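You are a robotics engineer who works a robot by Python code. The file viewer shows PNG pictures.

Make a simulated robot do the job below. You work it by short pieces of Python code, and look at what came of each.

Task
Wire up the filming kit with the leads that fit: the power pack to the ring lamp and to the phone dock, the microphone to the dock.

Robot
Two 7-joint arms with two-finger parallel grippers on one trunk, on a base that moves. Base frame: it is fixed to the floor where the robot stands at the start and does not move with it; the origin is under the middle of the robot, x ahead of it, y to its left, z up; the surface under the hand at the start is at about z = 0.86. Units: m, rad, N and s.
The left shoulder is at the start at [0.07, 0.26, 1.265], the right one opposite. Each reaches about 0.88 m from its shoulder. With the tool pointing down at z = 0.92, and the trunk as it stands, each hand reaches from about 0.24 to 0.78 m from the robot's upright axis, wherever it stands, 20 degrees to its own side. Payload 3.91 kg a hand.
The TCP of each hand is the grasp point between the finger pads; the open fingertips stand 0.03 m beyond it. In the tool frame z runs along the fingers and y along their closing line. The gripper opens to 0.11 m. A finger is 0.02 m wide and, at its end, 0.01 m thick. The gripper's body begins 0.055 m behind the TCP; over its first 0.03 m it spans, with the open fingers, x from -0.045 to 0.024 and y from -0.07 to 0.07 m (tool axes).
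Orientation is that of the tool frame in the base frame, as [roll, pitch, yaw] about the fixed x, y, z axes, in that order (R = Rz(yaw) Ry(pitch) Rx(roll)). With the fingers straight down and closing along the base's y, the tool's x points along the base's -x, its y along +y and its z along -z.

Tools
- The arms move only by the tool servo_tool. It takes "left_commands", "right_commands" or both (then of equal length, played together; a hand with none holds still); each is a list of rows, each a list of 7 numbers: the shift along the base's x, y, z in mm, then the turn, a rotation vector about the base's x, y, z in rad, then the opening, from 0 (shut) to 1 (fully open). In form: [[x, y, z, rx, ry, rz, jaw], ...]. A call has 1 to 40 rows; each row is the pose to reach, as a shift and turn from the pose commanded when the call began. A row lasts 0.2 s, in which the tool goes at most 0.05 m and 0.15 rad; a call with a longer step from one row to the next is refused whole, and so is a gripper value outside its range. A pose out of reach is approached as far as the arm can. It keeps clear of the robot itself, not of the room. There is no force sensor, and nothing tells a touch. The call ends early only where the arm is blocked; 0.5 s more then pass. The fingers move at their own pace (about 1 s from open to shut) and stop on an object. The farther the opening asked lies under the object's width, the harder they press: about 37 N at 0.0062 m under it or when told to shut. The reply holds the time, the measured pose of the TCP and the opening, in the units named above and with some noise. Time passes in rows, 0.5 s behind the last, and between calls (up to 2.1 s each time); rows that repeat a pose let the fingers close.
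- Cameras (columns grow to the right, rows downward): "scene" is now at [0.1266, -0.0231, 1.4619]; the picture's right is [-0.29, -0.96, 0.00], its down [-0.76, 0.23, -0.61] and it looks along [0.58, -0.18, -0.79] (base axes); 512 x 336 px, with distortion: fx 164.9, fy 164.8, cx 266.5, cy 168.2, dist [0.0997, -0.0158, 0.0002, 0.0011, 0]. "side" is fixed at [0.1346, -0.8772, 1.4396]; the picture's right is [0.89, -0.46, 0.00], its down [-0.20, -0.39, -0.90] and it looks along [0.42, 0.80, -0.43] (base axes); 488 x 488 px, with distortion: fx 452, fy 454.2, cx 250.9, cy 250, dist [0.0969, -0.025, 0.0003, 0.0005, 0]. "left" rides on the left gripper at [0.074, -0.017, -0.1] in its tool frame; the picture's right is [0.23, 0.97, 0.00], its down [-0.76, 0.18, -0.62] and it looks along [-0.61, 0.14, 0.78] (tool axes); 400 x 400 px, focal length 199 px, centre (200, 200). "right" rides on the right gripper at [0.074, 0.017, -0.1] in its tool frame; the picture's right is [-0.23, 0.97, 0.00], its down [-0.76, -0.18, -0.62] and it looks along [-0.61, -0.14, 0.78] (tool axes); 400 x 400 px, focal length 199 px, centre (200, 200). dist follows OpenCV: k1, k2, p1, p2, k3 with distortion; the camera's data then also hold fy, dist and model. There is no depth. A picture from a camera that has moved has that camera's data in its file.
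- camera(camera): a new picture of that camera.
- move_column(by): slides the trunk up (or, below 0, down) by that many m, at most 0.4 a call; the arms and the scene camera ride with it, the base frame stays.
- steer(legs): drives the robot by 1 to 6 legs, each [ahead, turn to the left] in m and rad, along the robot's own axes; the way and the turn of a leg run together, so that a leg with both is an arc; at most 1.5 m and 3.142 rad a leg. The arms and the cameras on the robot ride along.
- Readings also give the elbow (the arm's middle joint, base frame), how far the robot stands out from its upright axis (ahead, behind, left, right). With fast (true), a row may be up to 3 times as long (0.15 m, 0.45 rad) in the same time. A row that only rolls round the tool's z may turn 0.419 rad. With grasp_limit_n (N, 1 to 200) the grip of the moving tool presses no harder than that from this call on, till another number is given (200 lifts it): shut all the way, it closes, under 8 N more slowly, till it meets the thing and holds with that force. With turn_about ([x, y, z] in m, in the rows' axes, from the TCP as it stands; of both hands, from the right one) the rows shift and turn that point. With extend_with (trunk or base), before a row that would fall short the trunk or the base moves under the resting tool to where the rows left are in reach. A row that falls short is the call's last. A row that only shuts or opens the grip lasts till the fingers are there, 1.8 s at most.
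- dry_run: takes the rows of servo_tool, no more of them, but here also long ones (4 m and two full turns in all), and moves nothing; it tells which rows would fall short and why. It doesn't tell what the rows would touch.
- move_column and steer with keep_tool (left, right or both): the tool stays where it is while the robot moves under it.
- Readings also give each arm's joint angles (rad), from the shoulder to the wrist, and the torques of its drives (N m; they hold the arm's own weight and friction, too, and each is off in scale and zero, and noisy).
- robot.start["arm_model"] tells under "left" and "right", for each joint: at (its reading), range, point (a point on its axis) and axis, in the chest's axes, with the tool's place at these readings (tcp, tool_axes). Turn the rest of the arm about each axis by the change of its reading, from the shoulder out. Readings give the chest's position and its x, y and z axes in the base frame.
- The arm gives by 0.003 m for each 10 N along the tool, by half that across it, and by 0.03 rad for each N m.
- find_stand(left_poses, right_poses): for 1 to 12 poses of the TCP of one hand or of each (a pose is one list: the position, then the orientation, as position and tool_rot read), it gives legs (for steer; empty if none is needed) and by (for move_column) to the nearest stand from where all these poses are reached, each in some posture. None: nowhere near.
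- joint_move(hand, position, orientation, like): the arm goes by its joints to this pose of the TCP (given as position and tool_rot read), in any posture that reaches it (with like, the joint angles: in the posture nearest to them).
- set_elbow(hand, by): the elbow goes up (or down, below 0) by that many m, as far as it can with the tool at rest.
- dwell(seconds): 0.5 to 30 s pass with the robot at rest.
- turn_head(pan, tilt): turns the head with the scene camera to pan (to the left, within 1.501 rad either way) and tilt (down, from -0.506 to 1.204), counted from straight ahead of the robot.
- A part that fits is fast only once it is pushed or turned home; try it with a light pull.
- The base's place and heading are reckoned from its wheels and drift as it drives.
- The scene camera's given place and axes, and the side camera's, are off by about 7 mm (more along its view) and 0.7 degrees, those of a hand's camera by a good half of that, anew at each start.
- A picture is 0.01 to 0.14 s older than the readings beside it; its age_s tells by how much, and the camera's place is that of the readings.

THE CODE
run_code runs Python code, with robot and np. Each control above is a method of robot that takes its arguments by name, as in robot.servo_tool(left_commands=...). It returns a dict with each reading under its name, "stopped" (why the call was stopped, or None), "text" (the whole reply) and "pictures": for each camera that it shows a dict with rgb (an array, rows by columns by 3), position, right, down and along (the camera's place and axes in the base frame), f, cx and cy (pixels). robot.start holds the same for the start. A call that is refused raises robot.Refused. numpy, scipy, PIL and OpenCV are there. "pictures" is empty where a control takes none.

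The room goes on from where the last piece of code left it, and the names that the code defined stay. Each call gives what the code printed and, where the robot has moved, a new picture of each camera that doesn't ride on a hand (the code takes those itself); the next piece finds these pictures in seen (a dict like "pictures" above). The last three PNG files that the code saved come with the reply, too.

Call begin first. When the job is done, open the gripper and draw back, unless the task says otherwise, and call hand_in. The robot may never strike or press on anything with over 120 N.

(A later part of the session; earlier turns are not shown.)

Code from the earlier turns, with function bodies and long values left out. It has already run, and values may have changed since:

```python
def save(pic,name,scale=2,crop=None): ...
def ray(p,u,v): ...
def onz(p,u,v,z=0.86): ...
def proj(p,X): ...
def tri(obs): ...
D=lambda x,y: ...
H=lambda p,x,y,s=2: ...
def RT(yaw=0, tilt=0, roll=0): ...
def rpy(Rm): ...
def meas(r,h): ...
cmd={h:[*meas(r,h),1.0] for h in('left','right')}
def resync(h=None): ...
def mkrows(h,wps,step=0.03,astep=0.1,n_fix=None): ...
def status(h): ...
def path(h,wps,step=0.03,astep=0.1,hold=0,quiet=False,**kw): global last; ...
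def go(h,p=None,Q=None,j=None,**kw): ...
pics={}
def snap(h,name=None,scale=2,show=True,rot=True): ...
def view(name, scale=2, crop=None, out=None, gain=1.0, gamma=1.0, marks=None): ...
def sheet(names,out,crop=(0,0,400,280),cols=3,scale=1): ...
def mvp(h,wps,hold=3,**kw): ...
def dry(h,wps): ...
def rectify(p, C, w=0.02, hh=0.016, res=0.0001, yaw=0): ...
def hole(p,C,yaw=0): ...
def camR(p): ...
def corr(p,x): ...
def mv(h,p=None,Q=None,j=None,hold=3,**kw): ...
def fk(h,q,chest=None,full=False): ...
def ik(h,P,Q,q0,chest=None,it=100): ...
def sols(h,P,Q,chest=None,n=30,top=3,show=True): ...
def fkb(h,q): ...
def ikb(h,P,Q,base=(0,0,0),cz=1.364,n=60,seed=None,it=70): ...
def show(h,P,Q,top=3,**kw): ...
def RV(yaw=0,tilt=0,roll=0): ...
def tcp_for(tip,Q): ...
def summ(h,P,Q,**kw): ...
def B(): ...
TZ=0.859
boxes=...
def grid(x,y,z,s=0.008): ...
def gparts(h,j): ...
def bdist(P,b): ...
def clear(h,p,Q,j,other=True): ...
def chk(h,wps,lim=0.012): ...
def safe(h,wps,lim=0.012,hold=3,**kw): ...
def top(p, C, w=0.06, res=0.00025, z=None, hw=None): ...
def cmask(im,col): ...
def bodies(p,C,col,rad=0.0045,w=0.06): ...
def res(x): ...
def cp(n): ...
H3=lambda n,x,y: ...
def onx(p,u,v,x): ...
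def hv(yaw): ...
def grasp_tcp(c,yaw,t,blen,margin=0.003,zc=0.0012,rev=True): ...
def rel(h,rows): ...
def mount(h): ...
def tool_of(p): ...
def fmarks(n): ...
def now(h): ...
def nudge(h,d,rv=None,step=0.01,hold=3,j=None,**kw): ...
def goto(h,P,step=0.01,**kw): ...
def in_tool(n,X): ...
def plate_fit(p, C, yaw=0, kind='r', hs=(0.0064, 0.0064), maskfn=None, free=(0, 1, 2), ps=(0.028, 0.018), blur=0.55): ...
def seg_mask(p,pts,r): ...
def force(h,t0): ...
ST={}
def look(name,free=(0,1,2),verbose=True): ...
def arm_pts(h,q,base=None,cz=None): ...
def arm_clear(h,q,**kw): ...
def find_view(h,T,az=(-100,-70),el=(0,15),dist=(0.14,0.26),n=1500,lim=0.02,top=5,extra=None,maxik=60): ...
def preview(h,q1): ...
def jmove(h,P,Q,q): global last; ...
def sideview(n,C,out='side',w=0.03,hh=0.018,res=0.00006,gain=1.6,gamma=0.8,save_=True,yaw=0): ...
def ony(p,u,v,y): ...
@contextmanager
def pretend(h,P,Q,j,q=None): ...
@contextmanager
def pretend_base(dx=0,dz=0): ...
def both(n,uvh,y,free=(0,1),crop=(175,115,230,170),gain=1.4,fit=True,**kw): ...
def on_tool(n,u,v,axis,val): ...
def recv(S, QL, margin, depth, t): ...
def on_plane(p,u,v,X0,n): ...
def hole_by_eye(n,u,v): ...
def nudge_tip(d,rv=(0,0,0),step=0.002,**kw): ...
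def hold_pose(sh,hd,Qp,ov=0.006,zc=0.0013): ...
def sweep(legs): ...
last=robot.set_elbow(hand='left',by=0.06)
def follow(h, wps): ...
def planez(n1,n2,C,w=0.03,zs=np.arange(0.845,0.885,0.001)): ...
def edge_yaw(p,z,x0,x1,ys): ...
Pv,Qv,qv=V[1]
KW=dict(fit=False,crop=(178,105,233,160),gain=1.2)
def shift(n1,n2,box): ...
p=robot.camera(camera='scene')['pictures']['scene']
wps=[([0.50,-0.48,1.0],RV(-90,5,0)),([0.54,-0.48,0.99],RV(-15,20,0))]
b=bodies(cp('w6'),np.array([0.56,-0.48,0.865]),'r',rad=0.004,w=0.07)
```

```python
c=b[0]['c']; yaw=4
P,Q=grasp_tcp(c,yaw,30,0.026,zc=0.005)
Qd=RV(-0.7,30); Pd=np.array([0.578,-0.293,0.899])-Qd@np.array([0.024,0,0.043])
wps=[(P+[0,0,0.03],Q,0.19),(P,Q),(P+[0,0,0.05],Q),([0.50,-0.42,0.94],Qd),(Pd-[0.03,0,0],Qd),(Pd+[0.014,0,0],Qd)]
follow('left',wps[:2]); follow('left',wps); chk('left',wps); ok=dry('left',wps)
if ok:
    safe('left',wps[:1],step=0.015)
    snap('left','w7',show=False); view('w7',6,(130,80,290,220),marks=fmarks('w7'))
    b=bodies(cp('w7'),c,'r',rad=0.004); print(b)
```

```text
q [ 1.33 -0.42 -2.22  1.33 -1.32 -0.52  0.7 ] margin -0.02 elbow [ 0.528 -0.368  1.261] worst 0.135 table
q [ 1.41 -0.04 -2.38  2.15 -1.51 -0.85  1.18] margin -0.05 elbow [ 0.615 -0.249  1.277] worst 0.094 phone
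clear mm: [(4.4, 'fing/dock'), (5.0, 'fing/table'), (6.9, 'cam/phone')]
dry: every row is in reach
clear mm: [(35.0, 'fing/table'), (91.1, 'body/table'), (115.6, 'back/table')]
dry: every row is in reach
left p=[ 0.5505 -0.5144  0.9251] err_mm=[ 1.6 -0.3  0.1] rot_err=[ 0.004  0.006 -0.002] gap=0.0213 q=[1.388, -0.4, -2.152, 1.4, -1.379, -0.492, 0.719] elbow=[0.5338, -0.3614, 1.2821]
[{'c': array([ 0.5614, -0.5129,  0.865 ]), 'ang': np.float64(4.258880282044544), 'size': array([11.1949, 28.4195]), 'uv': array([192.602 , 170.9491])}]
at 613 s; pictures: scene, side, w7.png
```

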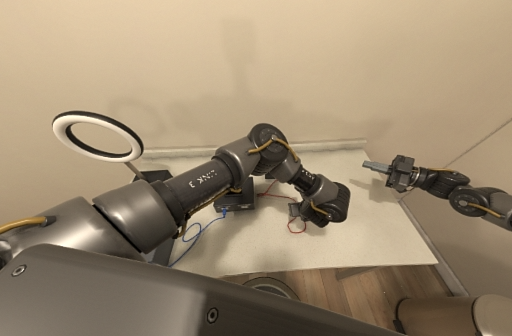

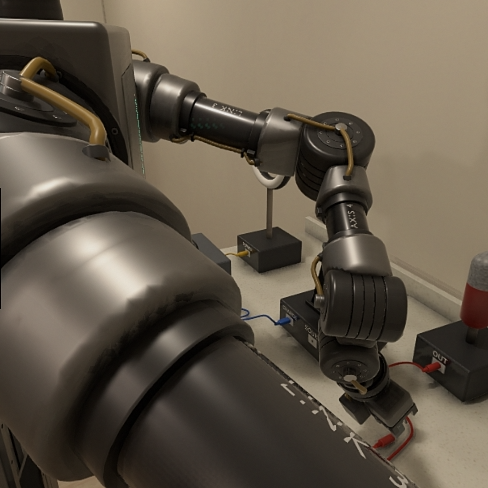

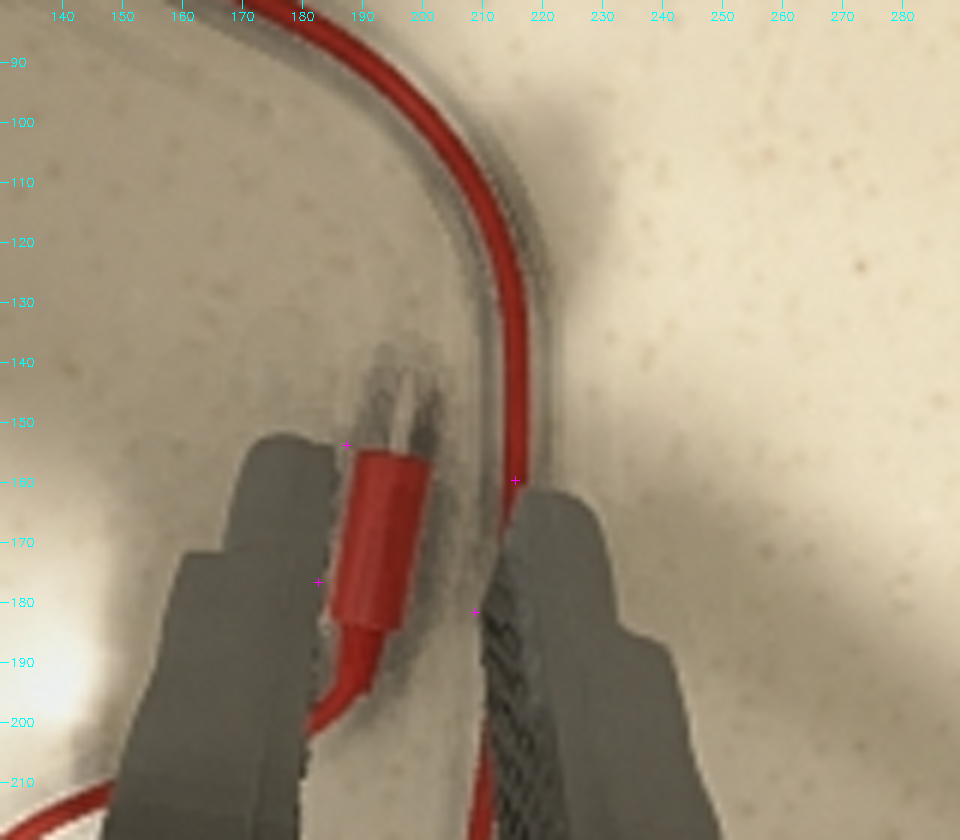

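```python
p=cp('w7'); c=b[0]['c']; a=hv(4.2); l=np.array([-a[1],a[0],0])
for u,v in [(215.5,140),(215.3,158),(211,202),(209.5,218)]:
    X=onz(p,u,v,0.861); print(((X-c)@a*1000).round(1),((X-c)@l*1000).round(1))
for u,v in [(189,195),(182,200),(147,212)]:
    X=onz(p,u,v,0.863); print('own',((X-c)@a*1000).round(1),((X-c)@l*1000).round(1))
```

```text
32.3 -16.3
16.0 -19.4
-26.5 -23.7
-42.7 -25.4
own -23.1 -0.9
own -29.0 4.9
own -45.9 35.5
at 613 s; pictures: none, as the robot has not moved
```

```python
yaw=4.2
P,Q=grasp_tcp(c+l*0.001,yaw,32,0.026,margin=0.0035,zc=0.001)
safe('left',[(P+[0,0,0.016],Q,0.16)],lim=0.005,step=0.008)
goto('left',P+[0,0,0.012]); t0=np.array(last['left_joint torques'])
snap('left','w8',show=False); b=bodies(cp('w8'),c,'r',rad=0.004); P8,Q8=tool_of(pics['w8']); print(b,'plug rel finger centre lat mm',(b[0]['c']-P8)@l*1000)
nudge('left',l*((b[0]['c']-P8)@l+0.001)+[0,0,-0.007],step=0.003); print(force('left',t0).round(1))
snap('left','w9',show=False); view('w9',8,(150,110,260,215),marks=fmarks('w9')); P9,Q9=tool_of(pics['w9']); print((P9+Q9@[-0.01,0,0.03]))
```

```text
clear mm: [(17.0, 'fing/table'), (70.5, 'body/table'), (94.4, 'back/table')]
dry: every row is in reach
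left p=[ 0.5493 -0.5138  0.9067] err_mm=[ 2.8 -0.9 -0. ] rot_err=[-0.003  0.007 -0.006] gap=0.0172 q=[1.332, -0.408, -2.171, 1.36, -1.391, -0.555, 0.721] elbow=[0.5291, -0.3674, 1.2634]
at [ 0.5454 -0.5128  0.9025] err mm [-1.1  0.2 -0.3] tq [17.77, -3.55, 5.73, 0.77, -0.84, -0.48, -0.01]
[{'c': array([ 0.5615, -0.5127,  0.865 ]), 'ang': np.float64(4.441159960112884), 'size': array([11.0984, 28.5001]), 'uv': array([198.1698, 168.5419])}] plug rel finger centre lat mm -1.118863201209696
[0.2 0.3 0.1]
[ 0.5514 -0.513   0.8653]
at 617 s; pictures: scene, side, w9.png
```

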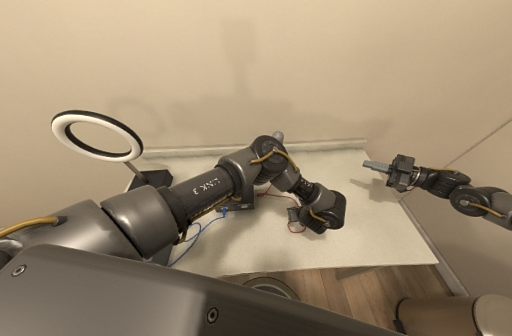

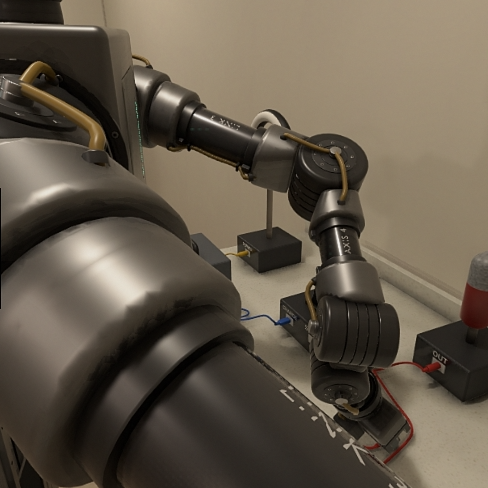

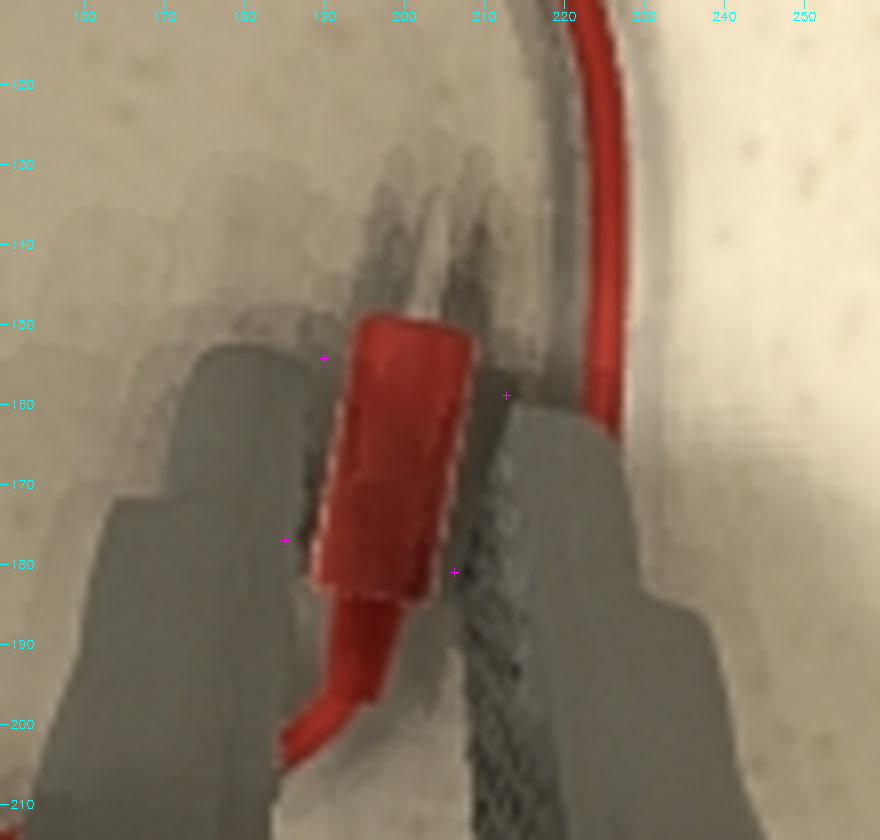

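```python
for dz,dx in ((0.002,0.001),(0.0015,0),(0.0015,0)):
    nudge('left',[dx,0,-dz],step=0.002); F=force('left',t0); P,Q=now('left'); print((P+Q@[-0.01,0,0.03])[2].round(4),F.round(1))
    if abs(F[2])>3: break
go('left',None,None,0.0,hold=2,quiet=True); print(last['left_finger_gap'],force('left',t0).round(1))
snap('left','w10',show=False)
nudge('left',[0,0,0.04],step=0.008); print(last['left_finger_gap'])
snap('left','w11',show=False); view('w11',8,(150,110,260,215),marks=fmarks('w11'))
```

```text
0.8629 [-0.5  0.2  0.1]
0.8606 [-0.4 -0.  -0.4]
0.8596 [-0.5 -0.  -0.1]
0.0102 [-1.  -0.1 -0.4]
0.0102
at 622 s; pictures: scene, side, w11.png
```

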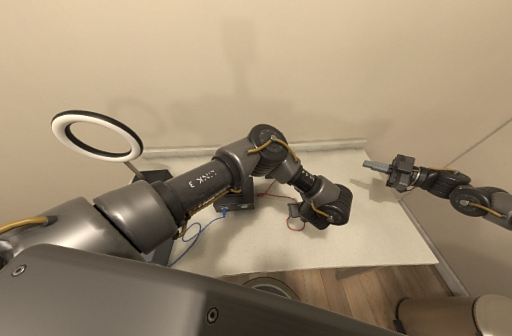

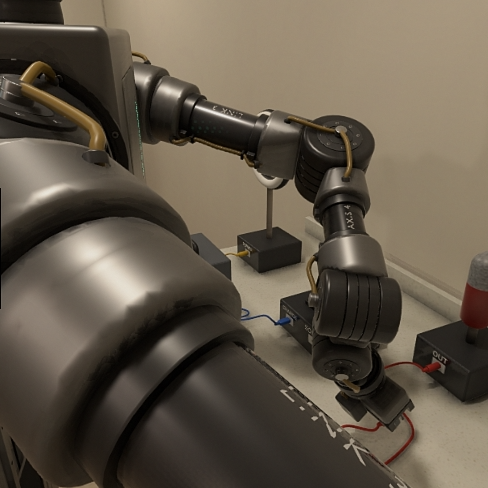

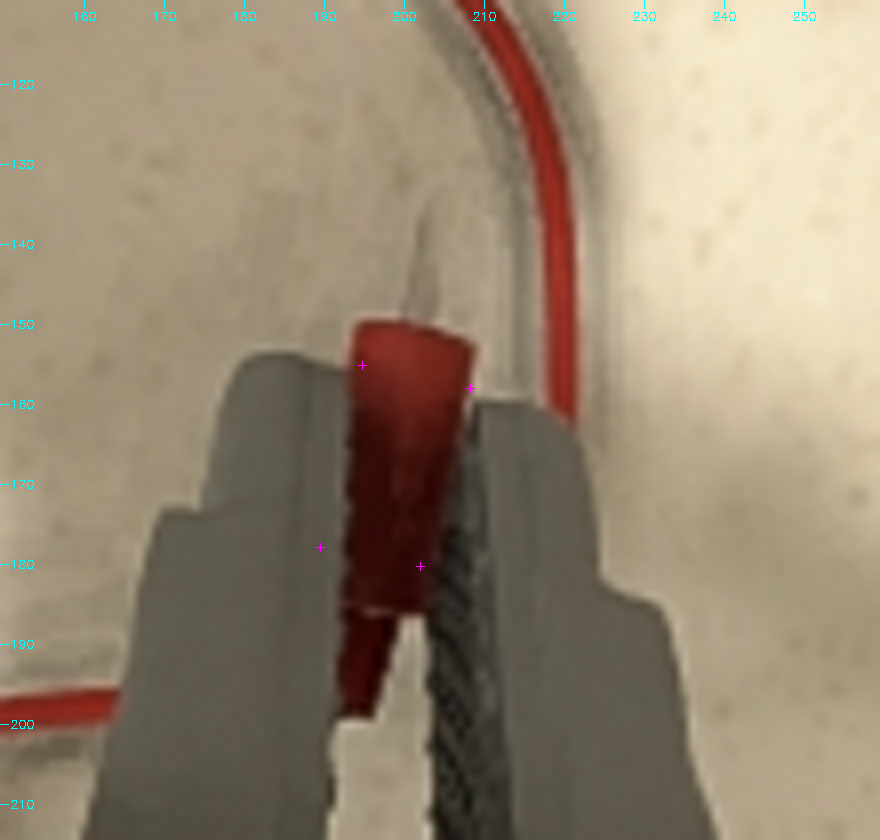

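```python
ax=RV(0,32).T@np.array([1.,0,0])
tip=on_tool('w11',204.9,133.3,2,0.0432); print(tip)
ST.update(tip=tip,ax=ax,C=np.array([0.578,-0.292,0.899]))
Qd=RV(-0.5,32); Pd=ST['C']-hv(-0.5)*0.03-Qd@tip
wps=[([0.505,-0.44,0.945],Qd),([0.49,-0.33,0.94],Qd),(Pd,Qd)]
safe('left',wps,step=0.012); print(arm_clear('left',last['left_joint angles']))
snap('left','x0',show=False); view('x0',3,(0,0,400,280))
```

```text
[ 0.0228 -0.0003  0.0432]
clear mm: [(33.8, 'fing/table'), (47.8, 'fing/dock'), (54.2, 'cam/phone')]
dry: left hand would fall short: row 4, 5, 6 (row 4: joint 2, 5 at its end (1 is at the shoulder); short by 0.013 m and 0.017 rad; another posture of the arm reaches the last pose; with extend_with the robot looks for a place from which the rows are in reach)
Traceback (most recent call last):
  File "code172", line 6, in <module>
    safe('left',wps,step=0.012); print(arm_clear('left',last['left_joint angles']))
    ~~~~^^^^^^^^^^^^^^^^^^^^^^^
  File "code29", line 44, in safe
    if not dry(h,wps): raise RuntimeError('out of reach')
                       ^^^^^^^^^^^^^^^^^^^^^^^^^^^^^^^^^^
RuntimeError: out of reach
at 622 s; pictures: scene, side
```

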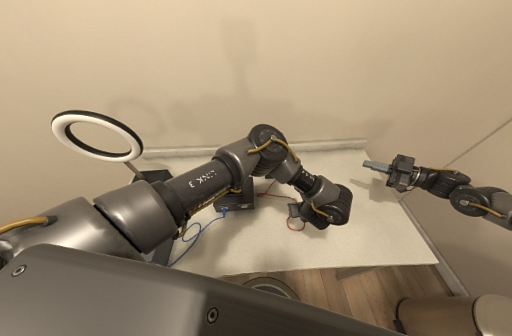

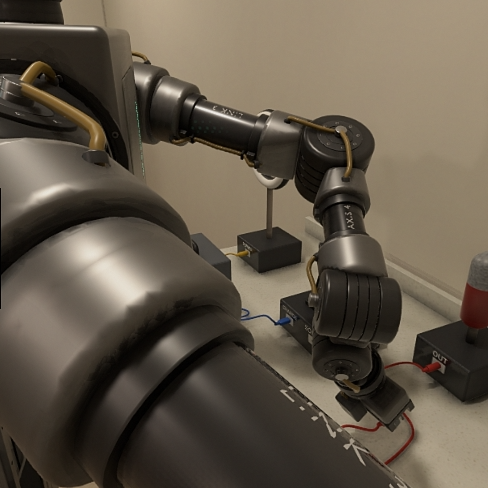

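```python
x,y,th=last['robot x, y, heading']; cz=last['chest position'][2]
for dx,dt in [(0,0),(-0.08,0),(-0.14,0),(-0.08,0.2),(-0.12,0.2),(-0.12,0.3)]:
    bs=(x+dx*np.cos(th+dt/2),y+dx*np.sin(th+dt/2),th+dt); o=[]
    for P,Q in [(cmd['left'][0],cmd['left'][1]),(Pd,Qd),(Pd+[0.045,0,0],Qd)]:
        r=[s for s in ikb('left',P,Q,base=bs,cz=cz,seed=last['left_joint angles'],n=30) if s[1][2]<0 and s[1][0]>0]
        o.append('%.2f %s'%(r[0][0],r[0][1].round(1)) if r else '--')
    print(dx,dt,np.round(bs,2),o)
```

```text
0 0 [ 0.13 -0.33 -0.3 ] ['--', '--', '0.22 [ 0.1  0.3 -0.6  2.2 -0.7 -1.8 -1.5]']
-0.08 0 [ 0.05 -0.31 -0.3 ] ['0.06 [ 1.4 -0.3 -2.   1.2 -1.3 -0.6  0.4]', '0.13 [ 1.5 -0.1 -2.4  2.  -1.3 -0.8  1. ]', '0.21 [ 1.5  0.1 -2.3  1.9 -1.3 -0.8  0.7]']
-0.14 0 [-0.   -0.29 -0.3 ] ['0.13 [ 1.2 -0.3 -1.6  0.8 -1.3 -0.9 -0.2]', '0.23 [ 1.5  0.1 -2.3  1.9 -1.2 -0.8  0.6]', '0.31 [ 1.4  0.2 -2.2  1.8 -1.2 -0.8  0.3]']
-0.08 0.2 [ 0.05 -0.32 -0.1 ] ['0.05 [ 0.8 -0.4 -1.2  1.  -1.1 -1.4 -0.7]', '0.20 [ 1.5 -0.1 -2.3  1.9 -1.3 -0.8  0.6]', '0.27 [ 1.4  0.  -2.2  1.8 -1.2 -0.8  0.3]']
-0.12 0.2 [ 0.01 -0.31 -0.1 ] ['0.04 [ 0.9 -0.4 -1.2  0.9 -0.8 -1.3 -1. ]', '0.26 [ 1.4 -0.  -2.2  1.8 -1.2 -0.8  0.4]', '0.34 [ 1.4  0.1 -2.1  1.6 -1.1 -0.8  0.1]']
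-0.12 0.3 [ 0.01 -0.31  0.  ] ['--', '0.29 [ 1.4 -0.1 -2.1  1.7 -1.2 -0.8  0.2]', '0.37 [ 1.4  0.  -2.   1.5 -1.1 -0.8 -0.1]']
at 622 s; pictures: none, as the robot has not moved
```

```python
safe('left',[([0.53,-0.42,0.945],RV(-8,32))],step=0.012)
last=robot.steer(legs=[[-0.14,0.08]],keep_tool='left'); print(last['stopped'],last['robot x, y, heading'],last['chest position']); resync()
print(status('left')); print(status('right'))
wps=[([0.50,-0.34,0.94],Qd),(Pd-[0.005,0,0],Qd)]
dry('left',wps+[(Pd+[0.055,0,0],Qd)])
safe('left',wps,step=0.012); print(arm_clear('left',last['left_joint angles']))
snap('left','x0',show=False); view('x0',3,(0,0,400,280))
```

```text
clear mm: [(44.6, 'fing/table'), (85.6, 'fing/dock'), (93.4, 'body/dock')]
dry: every row is in reach
left p=[ 0.5306 -0.4225  0.9439] err_mm=[ 0.6 -2.5 -1.1] rot_err=[0.007 0.002 0.006] gap=0.0102 q=[1.511, -0.312, -2.302, 1.934, -1.386, -0.651, 0.981] elbow=[0.5664, -0.3369, 1.3164]
None [-0.0129, -0.3012, -0.221] [-0.0085, -0.3002, 1.3587]
left p=[ 0.5317 -0.423   0.9431] err_mm=[0. 0. 0.] rot_err=[0. 0. 0.] gap=0.0102 q=[1.546, -0.204, -2.276, 1.47, -0.995, -0.499, 0.23] elbow=[0.4489, -0.235, 1.3309]
right p=[ 0.519  -0.7043  1.0804] err_mm=[0. 0. 0.] rot_err=[0. 0. 0.] gap=0.0 q=[1.162, 0.953, -1.763, 1.356, 0.234, 0.824, 0.93] elbow=[0.1574, -0.8995, 1.2565]
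dry: every row is in reach
clear mm: [(33.8, 'fing/table'), (50.1, 'fing/dock'), (59.2, 'cam/phone')]
dry: every row is in reach
left p=[ 0.4997 -0.2897  0.9245] err_mm=[-1.1  1.9  0.9] rot_err=[0.005 0.    0.002] gap=0.0102 q=[1.454, 0.066, -2.22, 1.82, -1.215, -0.777, 0.483] elbow=[0.48, -0.142, 1.2944]
(np.float64(0.14445361830002146), 'phone')
at 631 s; pictures: scene, side, x0.png
```

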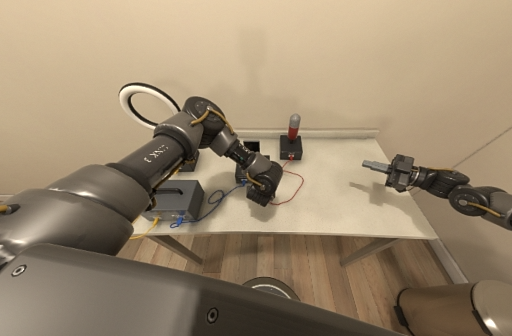

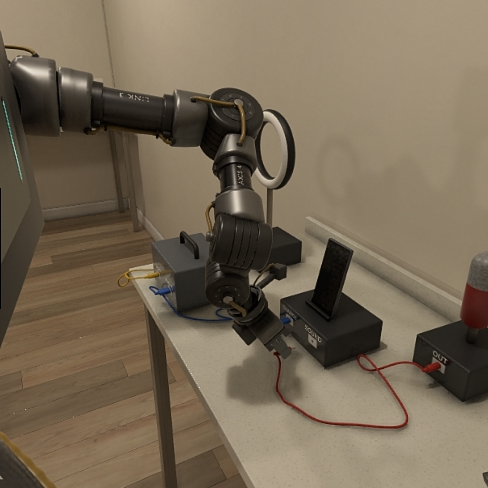

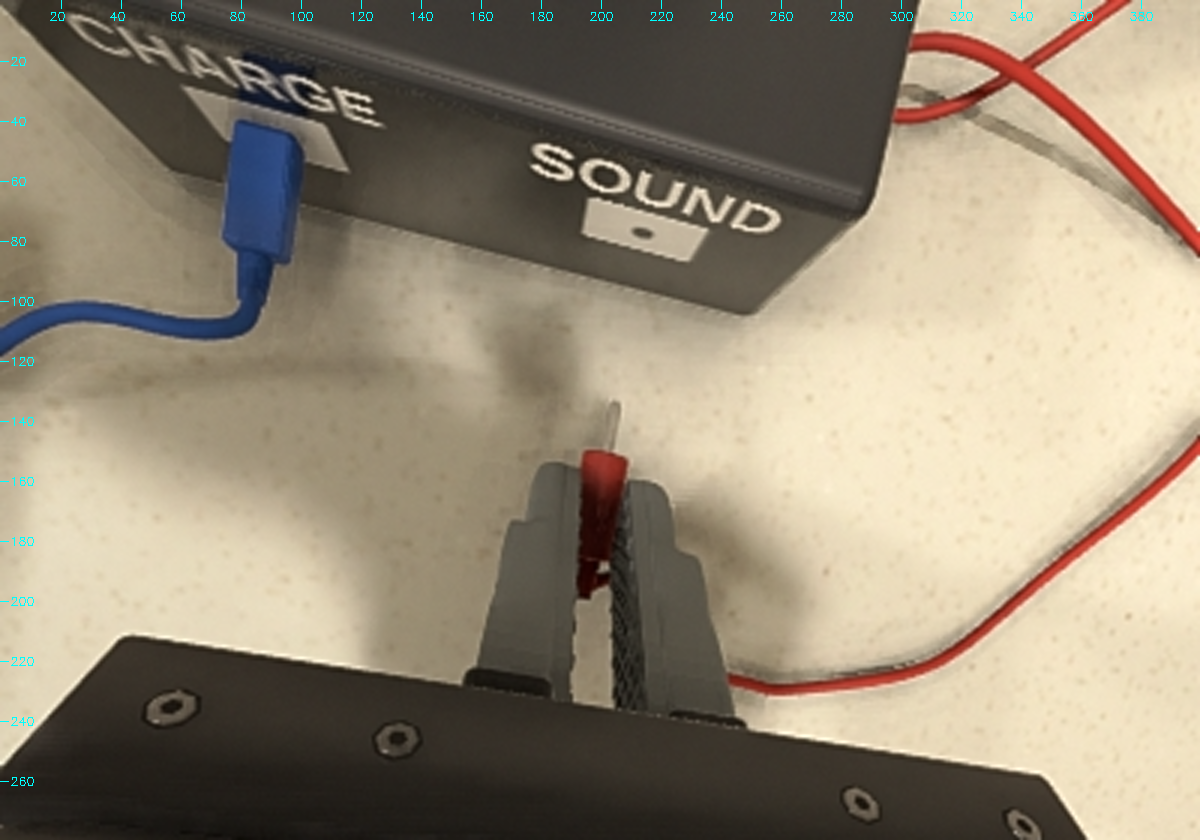

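```python
p=cp('x0')
print(edge_yaw(p,TZ,0.572,0.595,np.linspace(-0.32,-0.24,40)),onz(p,58,56.5,TZ),onz(p,248,104.5,TZ))
Hs=onz(p,213.9,77.2,0.8995); print('hole',Hs)
boxes['dock']=([Hs[0]+0.001,Hs[1]-0.043,0.859],[Hs[0]+0.146,Hs[1]+0.131,0.926])
boxes['loop']=([0.61,-0.42,0.859],[0.70,-0.33,0.90])
T=Hs-[0.004,0,0]
with pretend('left',Hs-cmd['left'][1]@ST['tip']+[0.007,0,0],cmd['left'][1],0.1):
    V=find_view('right',T,az=(-110,-99),el=(0,8),n=4000,lim=0.022)
print(last['right_joint angles'])
```

```text
(np.float64(-0.4869109128967193), np.float64(0.5837436282910102), np.float64(0.85)) [ 0.5851 -0.1613  0.859 ] [ 0.5838 -0.3309  0.859 ]
hole [ 0.5804 -0.29    0.8995]
87 candidates
0 px/mm 1.42 clear 0.023 [-106.17    6.45    0.21  295.99   59.76] P [ 0.615 -0.413  0.947] z [ 0.5   0.79 -0.36] x [-0.46 -0.12 -0.88] m 0.68 [ 0.9  0.3 -1.4  1.1 -0.2  0.3  1.2] elbow [ 0.28 -0.71  1.14] 0.092 table
1 px/mm 1.40 clear 0.023 [-106.53    5.86    0.19  239.42   62.98] P [ 0.582 -0.377  0.972] z [ 0.41  0.89 -0.2 ] x [-0.05 -0.2  -0.98] m 0.69 [ 1.   0.3 -1.6  1.1 -0.   0.4  0.9] elbow [ 0.28 -0.71  1.15] 0.087 table
2 px/mm 1.40 clear 0.031 [-101.67    7.15    0.22  305.62   53.11] P [ 0.603 -0.416  0.98 ] z [ 0.55  0.8  -0.21] x [-0.02 -0.25 -0.97] m 0.75 [ 0.9  0.3 -1.4  1.2 -0.1  0.3  0.8] elbow [ 0.26 -0.73  1.13] 0.096 table
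3 px/mm 1.39 clear 0.028 [-103.22    6.97    0.21  278.19   51.81] P [ 0.608 -0.407  0.967] z [ 0.47  0.84 -0.27] x [-0.25 -0.16 -0.95] m 0.70 [ 1.   0.3 -1.5  1.1 -0.1  0.4  1.1] elbow [ 0.28 -0.72  1.15] 0.094 table
4 px/mm 1.31 clear 0.026 [-103.03    6.35    0.21  266.9    68.28] P [ 0.583 -0.394  0.977] z [ 0.47  0.86 -0.2 ] x [ 0.11 -0.28 -0.95] m 0.70 [ 0.8  0.3 -1.2  1.2 -0.4  0.3  0.5] elbow [ 0.25 -0.71  1.11] 0.091 table
[1.164, 0.953, -1.763, 1.358, 0.234, 0.824, 0.93]
at 631 s; pictures: none, as the robot has not moved
```

```python
Pv,Qv,qv=V[2]
wps=[(Pv+[-0.04,-0.09,0.05],Qv),(Pv,Qv)]
follow('right',wps); safe('right',wps,lim=0.015,step=0.015); print(arm_clear('right',last['right_joint angles']))
snap('left','x1',show=False); snap('right','x1v',show=False); view('x1v',8,(270,10,400,100)); view('x1',10,(185,60,245,160))
```

```text
q [ 1.03  0.35 -1.75  1.2   0.19  0.27  1.01] margin 0.75 elbow [ 0.28  -0.736  1.166] worst 0.096 table
clear mm: [(30.0, 'cam/table'), (58.7, 'body/otherhand'), (62.4, 'fing/loop')]
dry: every row is in reach
right p=[ 0.6033 -0.4149  0.9801] err_mm=[0.6 1.5 0.3] rot_err=[-0.003 -0.004 -0.001] gap=0.0 q=[1.026, 0.361, -1.742, 1.225, 0.182, 0.262, 1.0] elbow=[0.2834, -0.7354, 1.1653]
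(np.float64(0.09658828131207436), 'table')
at 636 s; pictures: scene, side, x1v.png, x1.png
```

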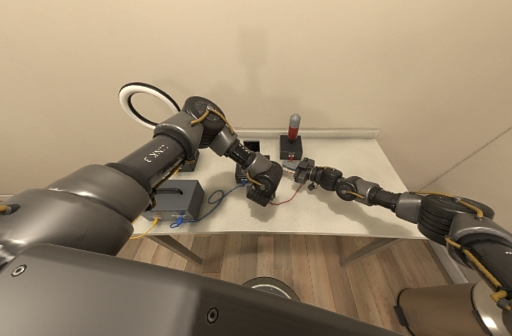

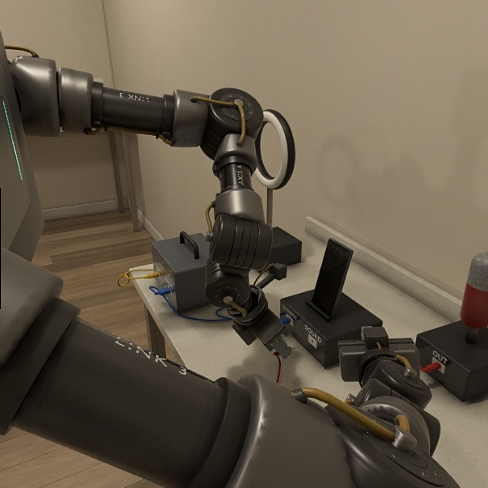

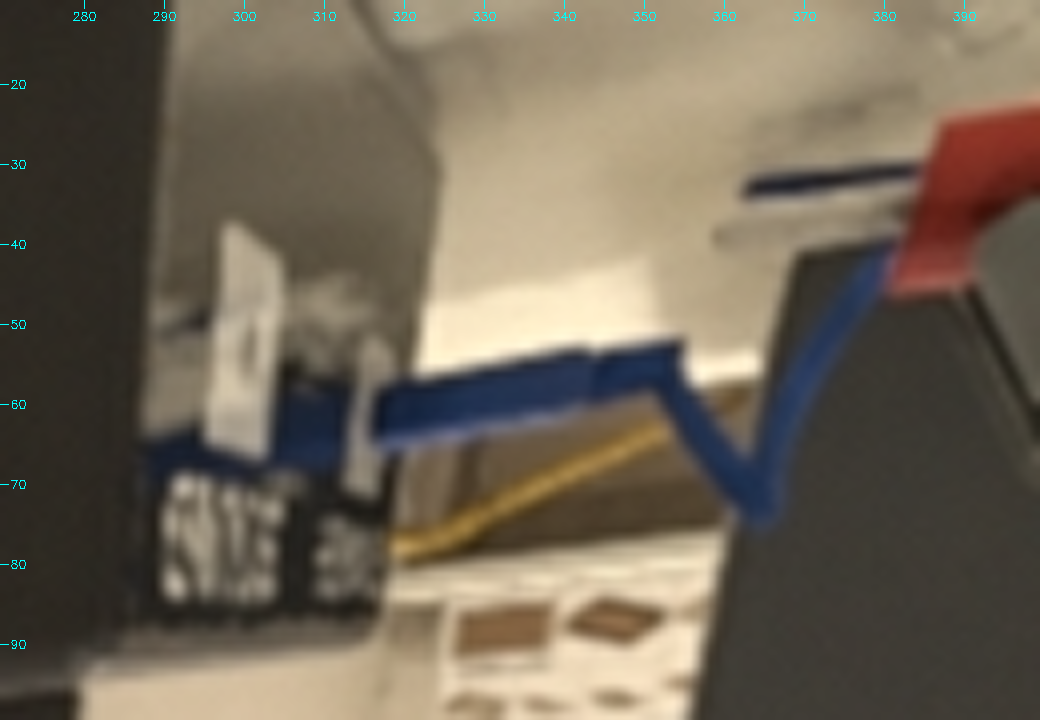

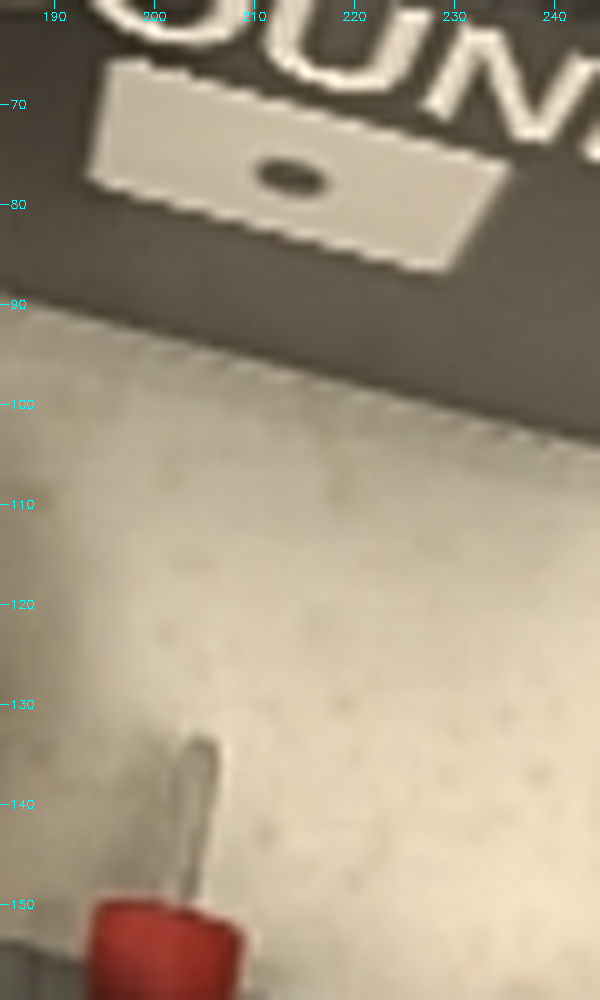

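```python
Hh_,r1=tri([(cp('x1'),213.7,77.3),(cp('x1v'),300.3,52.8)]); Tt,r2=tri([(cp('x1'),204.9,133.2),(cp('x1v'),358.5,39.2)]); Sh,r3=tri([(cp('x1'),201.3,151),(cp('x1v'),383.5,35.5)])
print(Hh_,r1,Tt,r2,Sh,r3)
ST['tip']=in_tool('x1',Tt); print(ST['tip'])
A_=hv(-0.5); d=Hh_-A_*0.008-Tt; print(d)
nudge_tip(d,step=0.005); ST['t0']=np.array(last['left_joint torques'])
UV=(300.3,52.8)
both('x2',UV,Hh_[1],**KW)
```

```text
[ 0.5807 -0.2899  0.9011] [array([ 0.5, -1.4]), array([ 1.2, -0.8])] [ 0.5413 -0.2908  0.9003] [array([ 0.4, -1.7]), array([ 2.2, -0.9])] [ 0.5275 -0.2903  0.9012] [array([ 0.2, -1.3]), array([ 2. , -0.6])]
[ 0.0238 -0.0002  0.0442]
[0.0314 0.0009 0.0008]
x2 tip [ 0.574  -0.2909  0.8995] cmd [ 0.5322 -0.2907  0.9244] F [0. 0. 0.]
at 638 s; pictures: scene, side, x2.png
```

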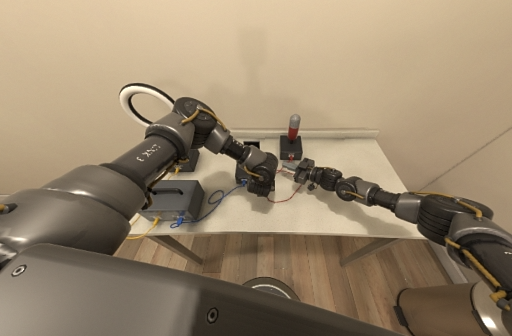

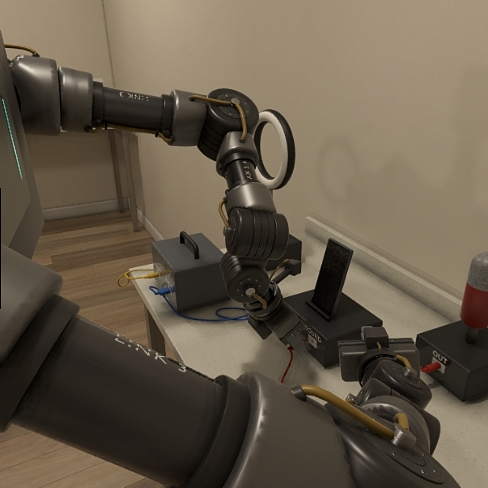

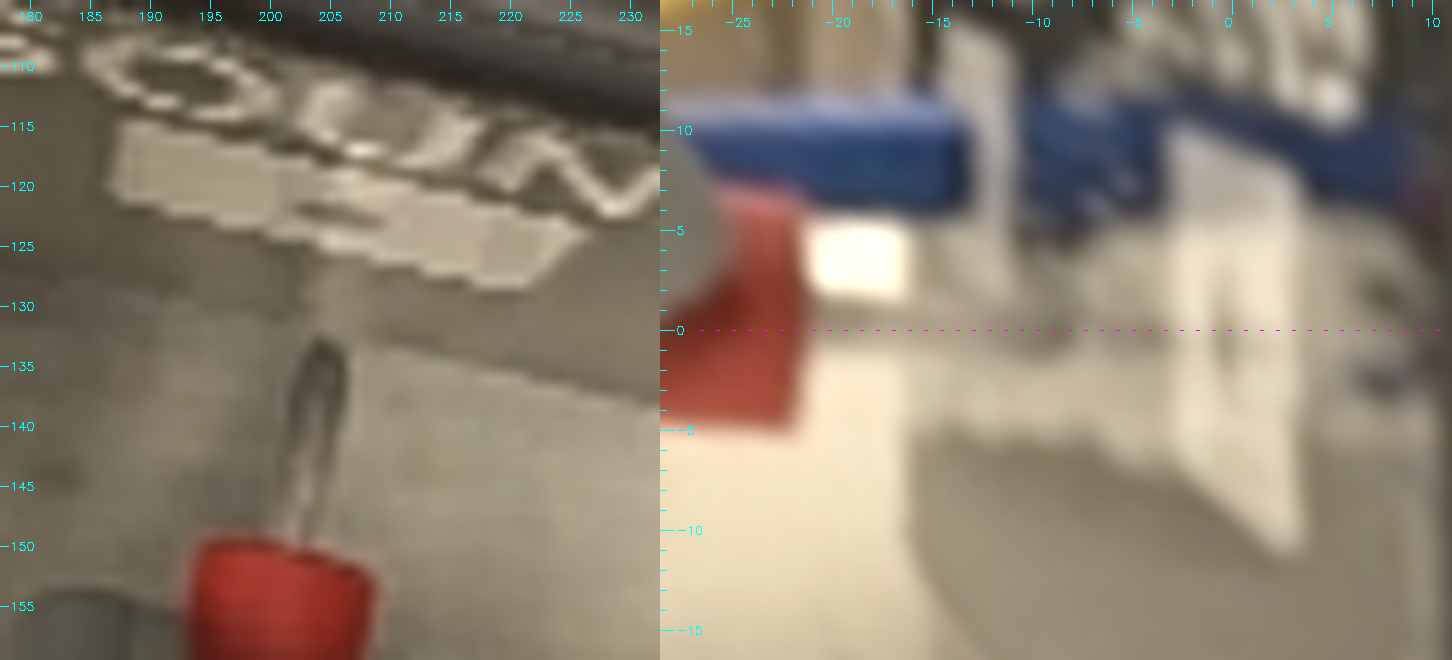

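```python
nudge_tip(A_*0.003+[0,0.0007,0],rv=(0,-0.06,0),step=0.002); ST['t0']=np.array(last['left_joint torques']); both('x3',UV,Hh_[1],**KW)
```

```text
x3 tip [ 0.5764 -0.289   0.8998] cmd [ 0.5338 -0.2901  0.9217] F [0. 0. 0.]
at 640 s; pictures: scene, side, x3.png
```

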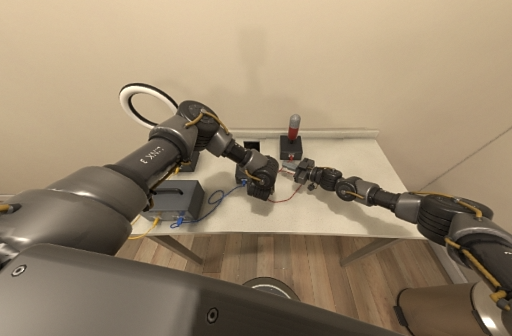

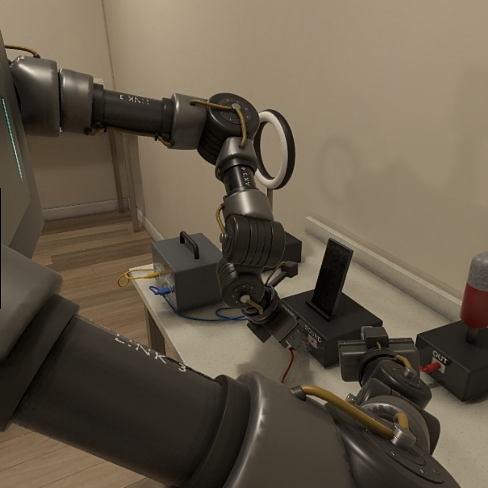

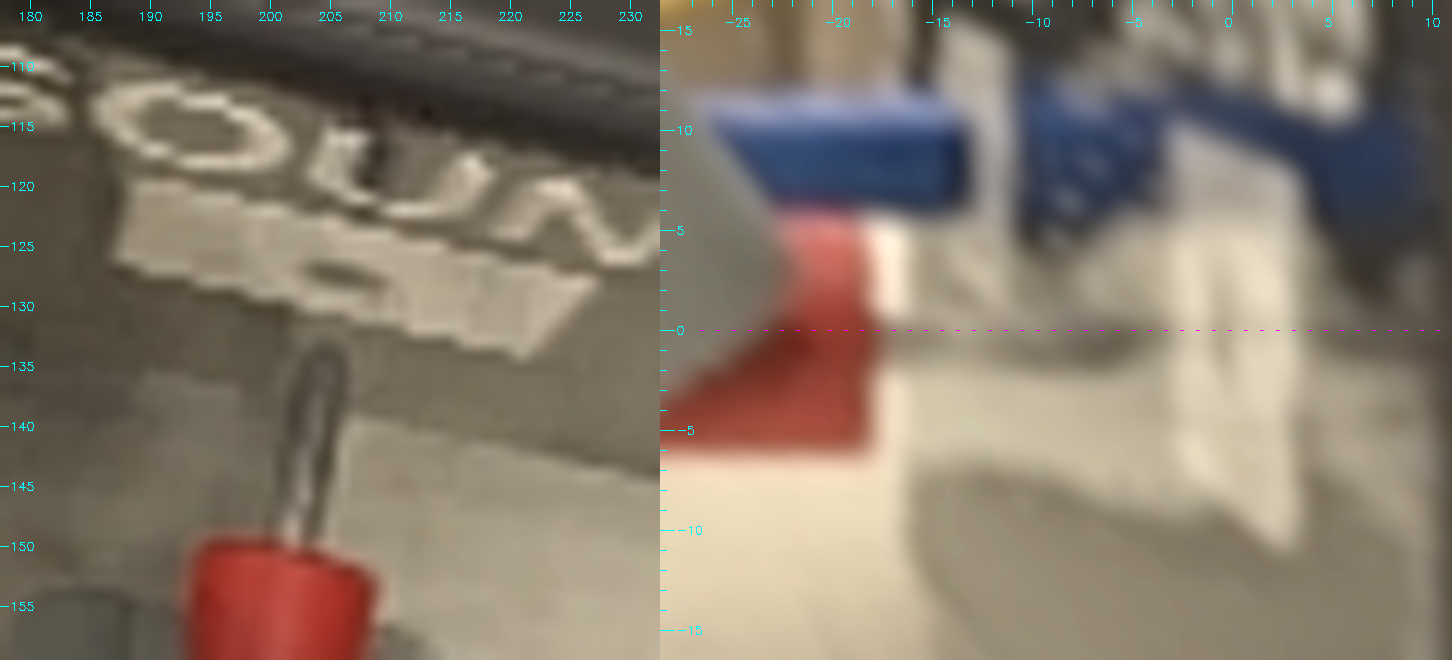

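```python
nudge_tip(A_*0.003+[0,0,0.0003],step=0.001); print(force('left',ST['t0']).round(1))
for k in range(3):
    nudge_tip(A_*0.002,step=0.001); F=force('left',ST['t0']); print(F.round(1))
    if F[0]>5: break
both('x4',UV,Hh_[1],**KW)
```

```text
[ 0.7 -0.6  0. ]
[0.4 0.2 1.1]
[ 1.6  0.1 -1.1]
[ 3.4 -0.1  0.2]
x4 tip [ 0.5844 -0.2882  0.9003] cmd [ 0.5428 -0.2901  0.922 ] F [ 3.4 -0.1  0.2]
at 644 s; pictures: scene, side, x4.png
```

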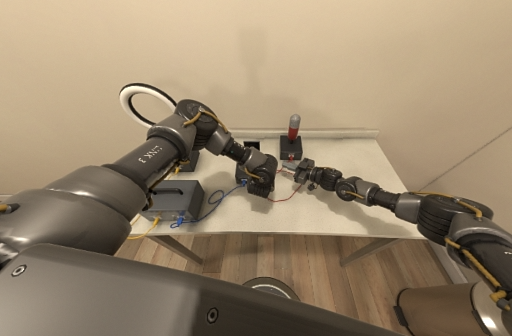

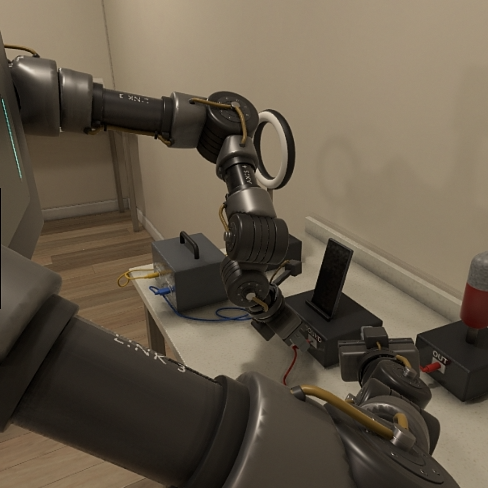

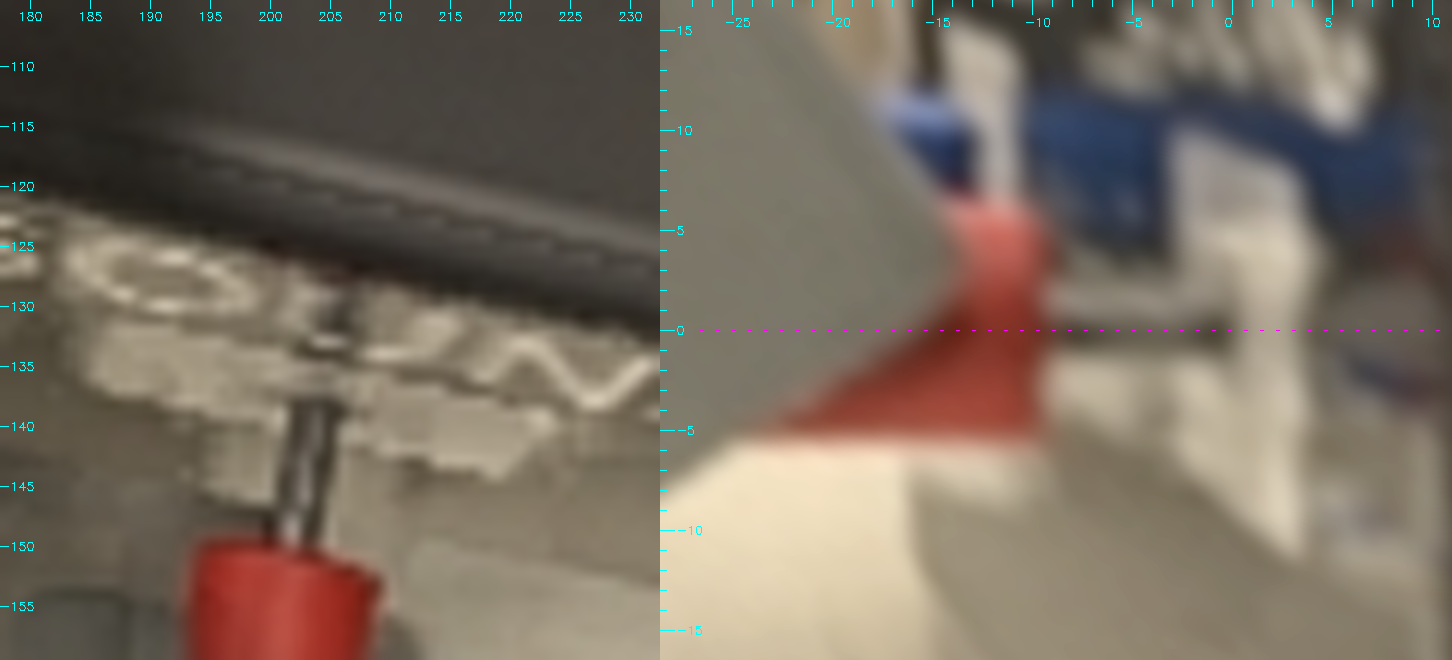

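```python
for d in (0.002,0.002,0.002,0.002,0.0015,0.0015,0.0015,0.001,0.001,0.001):
    nudge_tip(A_*d,step=0.001); F=force('left',ST['t0']); print(cmd['left'][0][0].round(4),F.round(1))
    if F[0]>13: break
both('x5',UV,Hh_[1],**KW)
```

```text
0.5448 [ 4.2  0.  -0.7]
0.5468 [ 5.2 -0.3 -2.4]
0.5488 [ 7.   0.8 -2. ]
0.5508 [ 8.6  0.8 -2. ]
0.5523 [10.5  0.2 -2.3]
0.5538 [12.5  0.3 -2.1]
0.5553 [9.6 0.5 0. ]
0.5563 [ 9.9  0.5 -0.4]
0.5573 [11.2  0.6 -0.4]
0.5583 [14.1 -0.3 -1.1]
x5 tip [ 0.5935 -0.2899  0.8997] cmd [ 0.5583 -0.2903  0.922 ] F [14.1 -0.3 -1.1]
at 655 s; pictures: scene, side, x5.png
```

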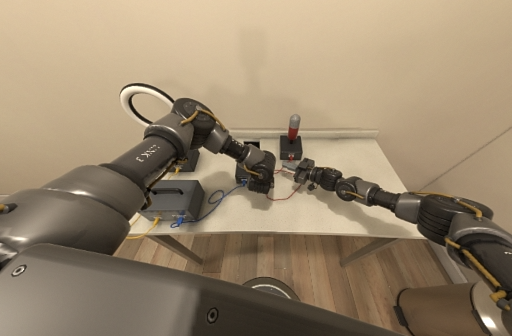

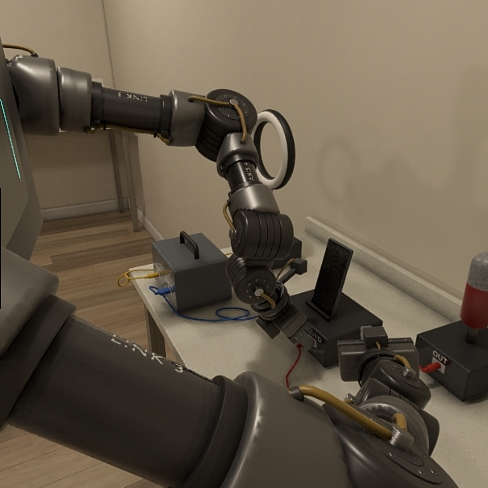

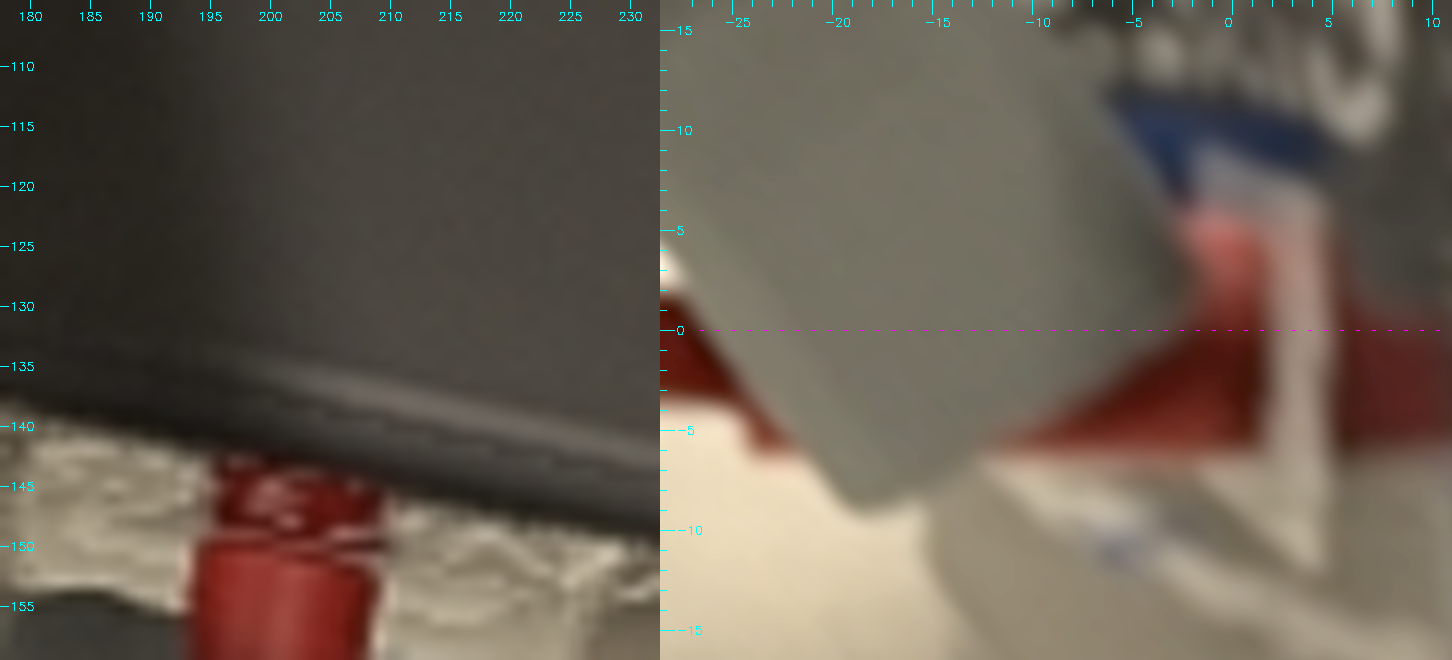

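```python
nudge_tip(-A_*0.0065,step=0.0015); F=force('left',ST['t0']); print(F.round(1),cmd['left'][0])
for k in range(4):
    if F[0]<-3: break
    nudge_tip(-A_*0.001,step=0.001); F=force('left',ST['t0']); print(F.round(1),cmd['left'][0])
both('x6',UV,Hh_[1],**KW)
nudge_tip(A_*(0.5578-cmd['left'][0][0]),step=0.0015); print(force('left',ST['t0']).round(1))
nudge_tip(-A_*0.006,step=0.0015); print(force('left',ST['t0']).round(1))
go('left',None,None,0.25,hold=2,quiet=True)
nudge('left',[-0.004,0,0.02],step=0.005); snap('left','x7',show=False)
nudge('left',[-0.01,0,0.03],step=0.01)
snap('right','x7v',show=False)
view('x7',8,(150,100,260,210)); sideview('x7v',ony(cp('x7v'),*UV,Hh_[1]),out='x7v',gain=1.2); snap('left','x8',show=False)
```

```text
[0.9 3.  1.3] [ 0.5518 -0.2902  0.922 ]
[-1.2  3.1  1.6] [ 0.5508 -0.2902  0.922 ]
[-3.   3.1  1.6] [ 0.5498 -0.2902  0.922 ]
x6 tip [ 0.5944 -0.2894  0.8997] cmd [ 0.5498 -0.2902  0.922 ] F [-3.   3.1  1.6]
[14.4 -1.8 -0.9]
[ 0.9 -0.3  1. ]
at 666 s; pictures: scene, side, x6.png, x7.png, x7v.png
```

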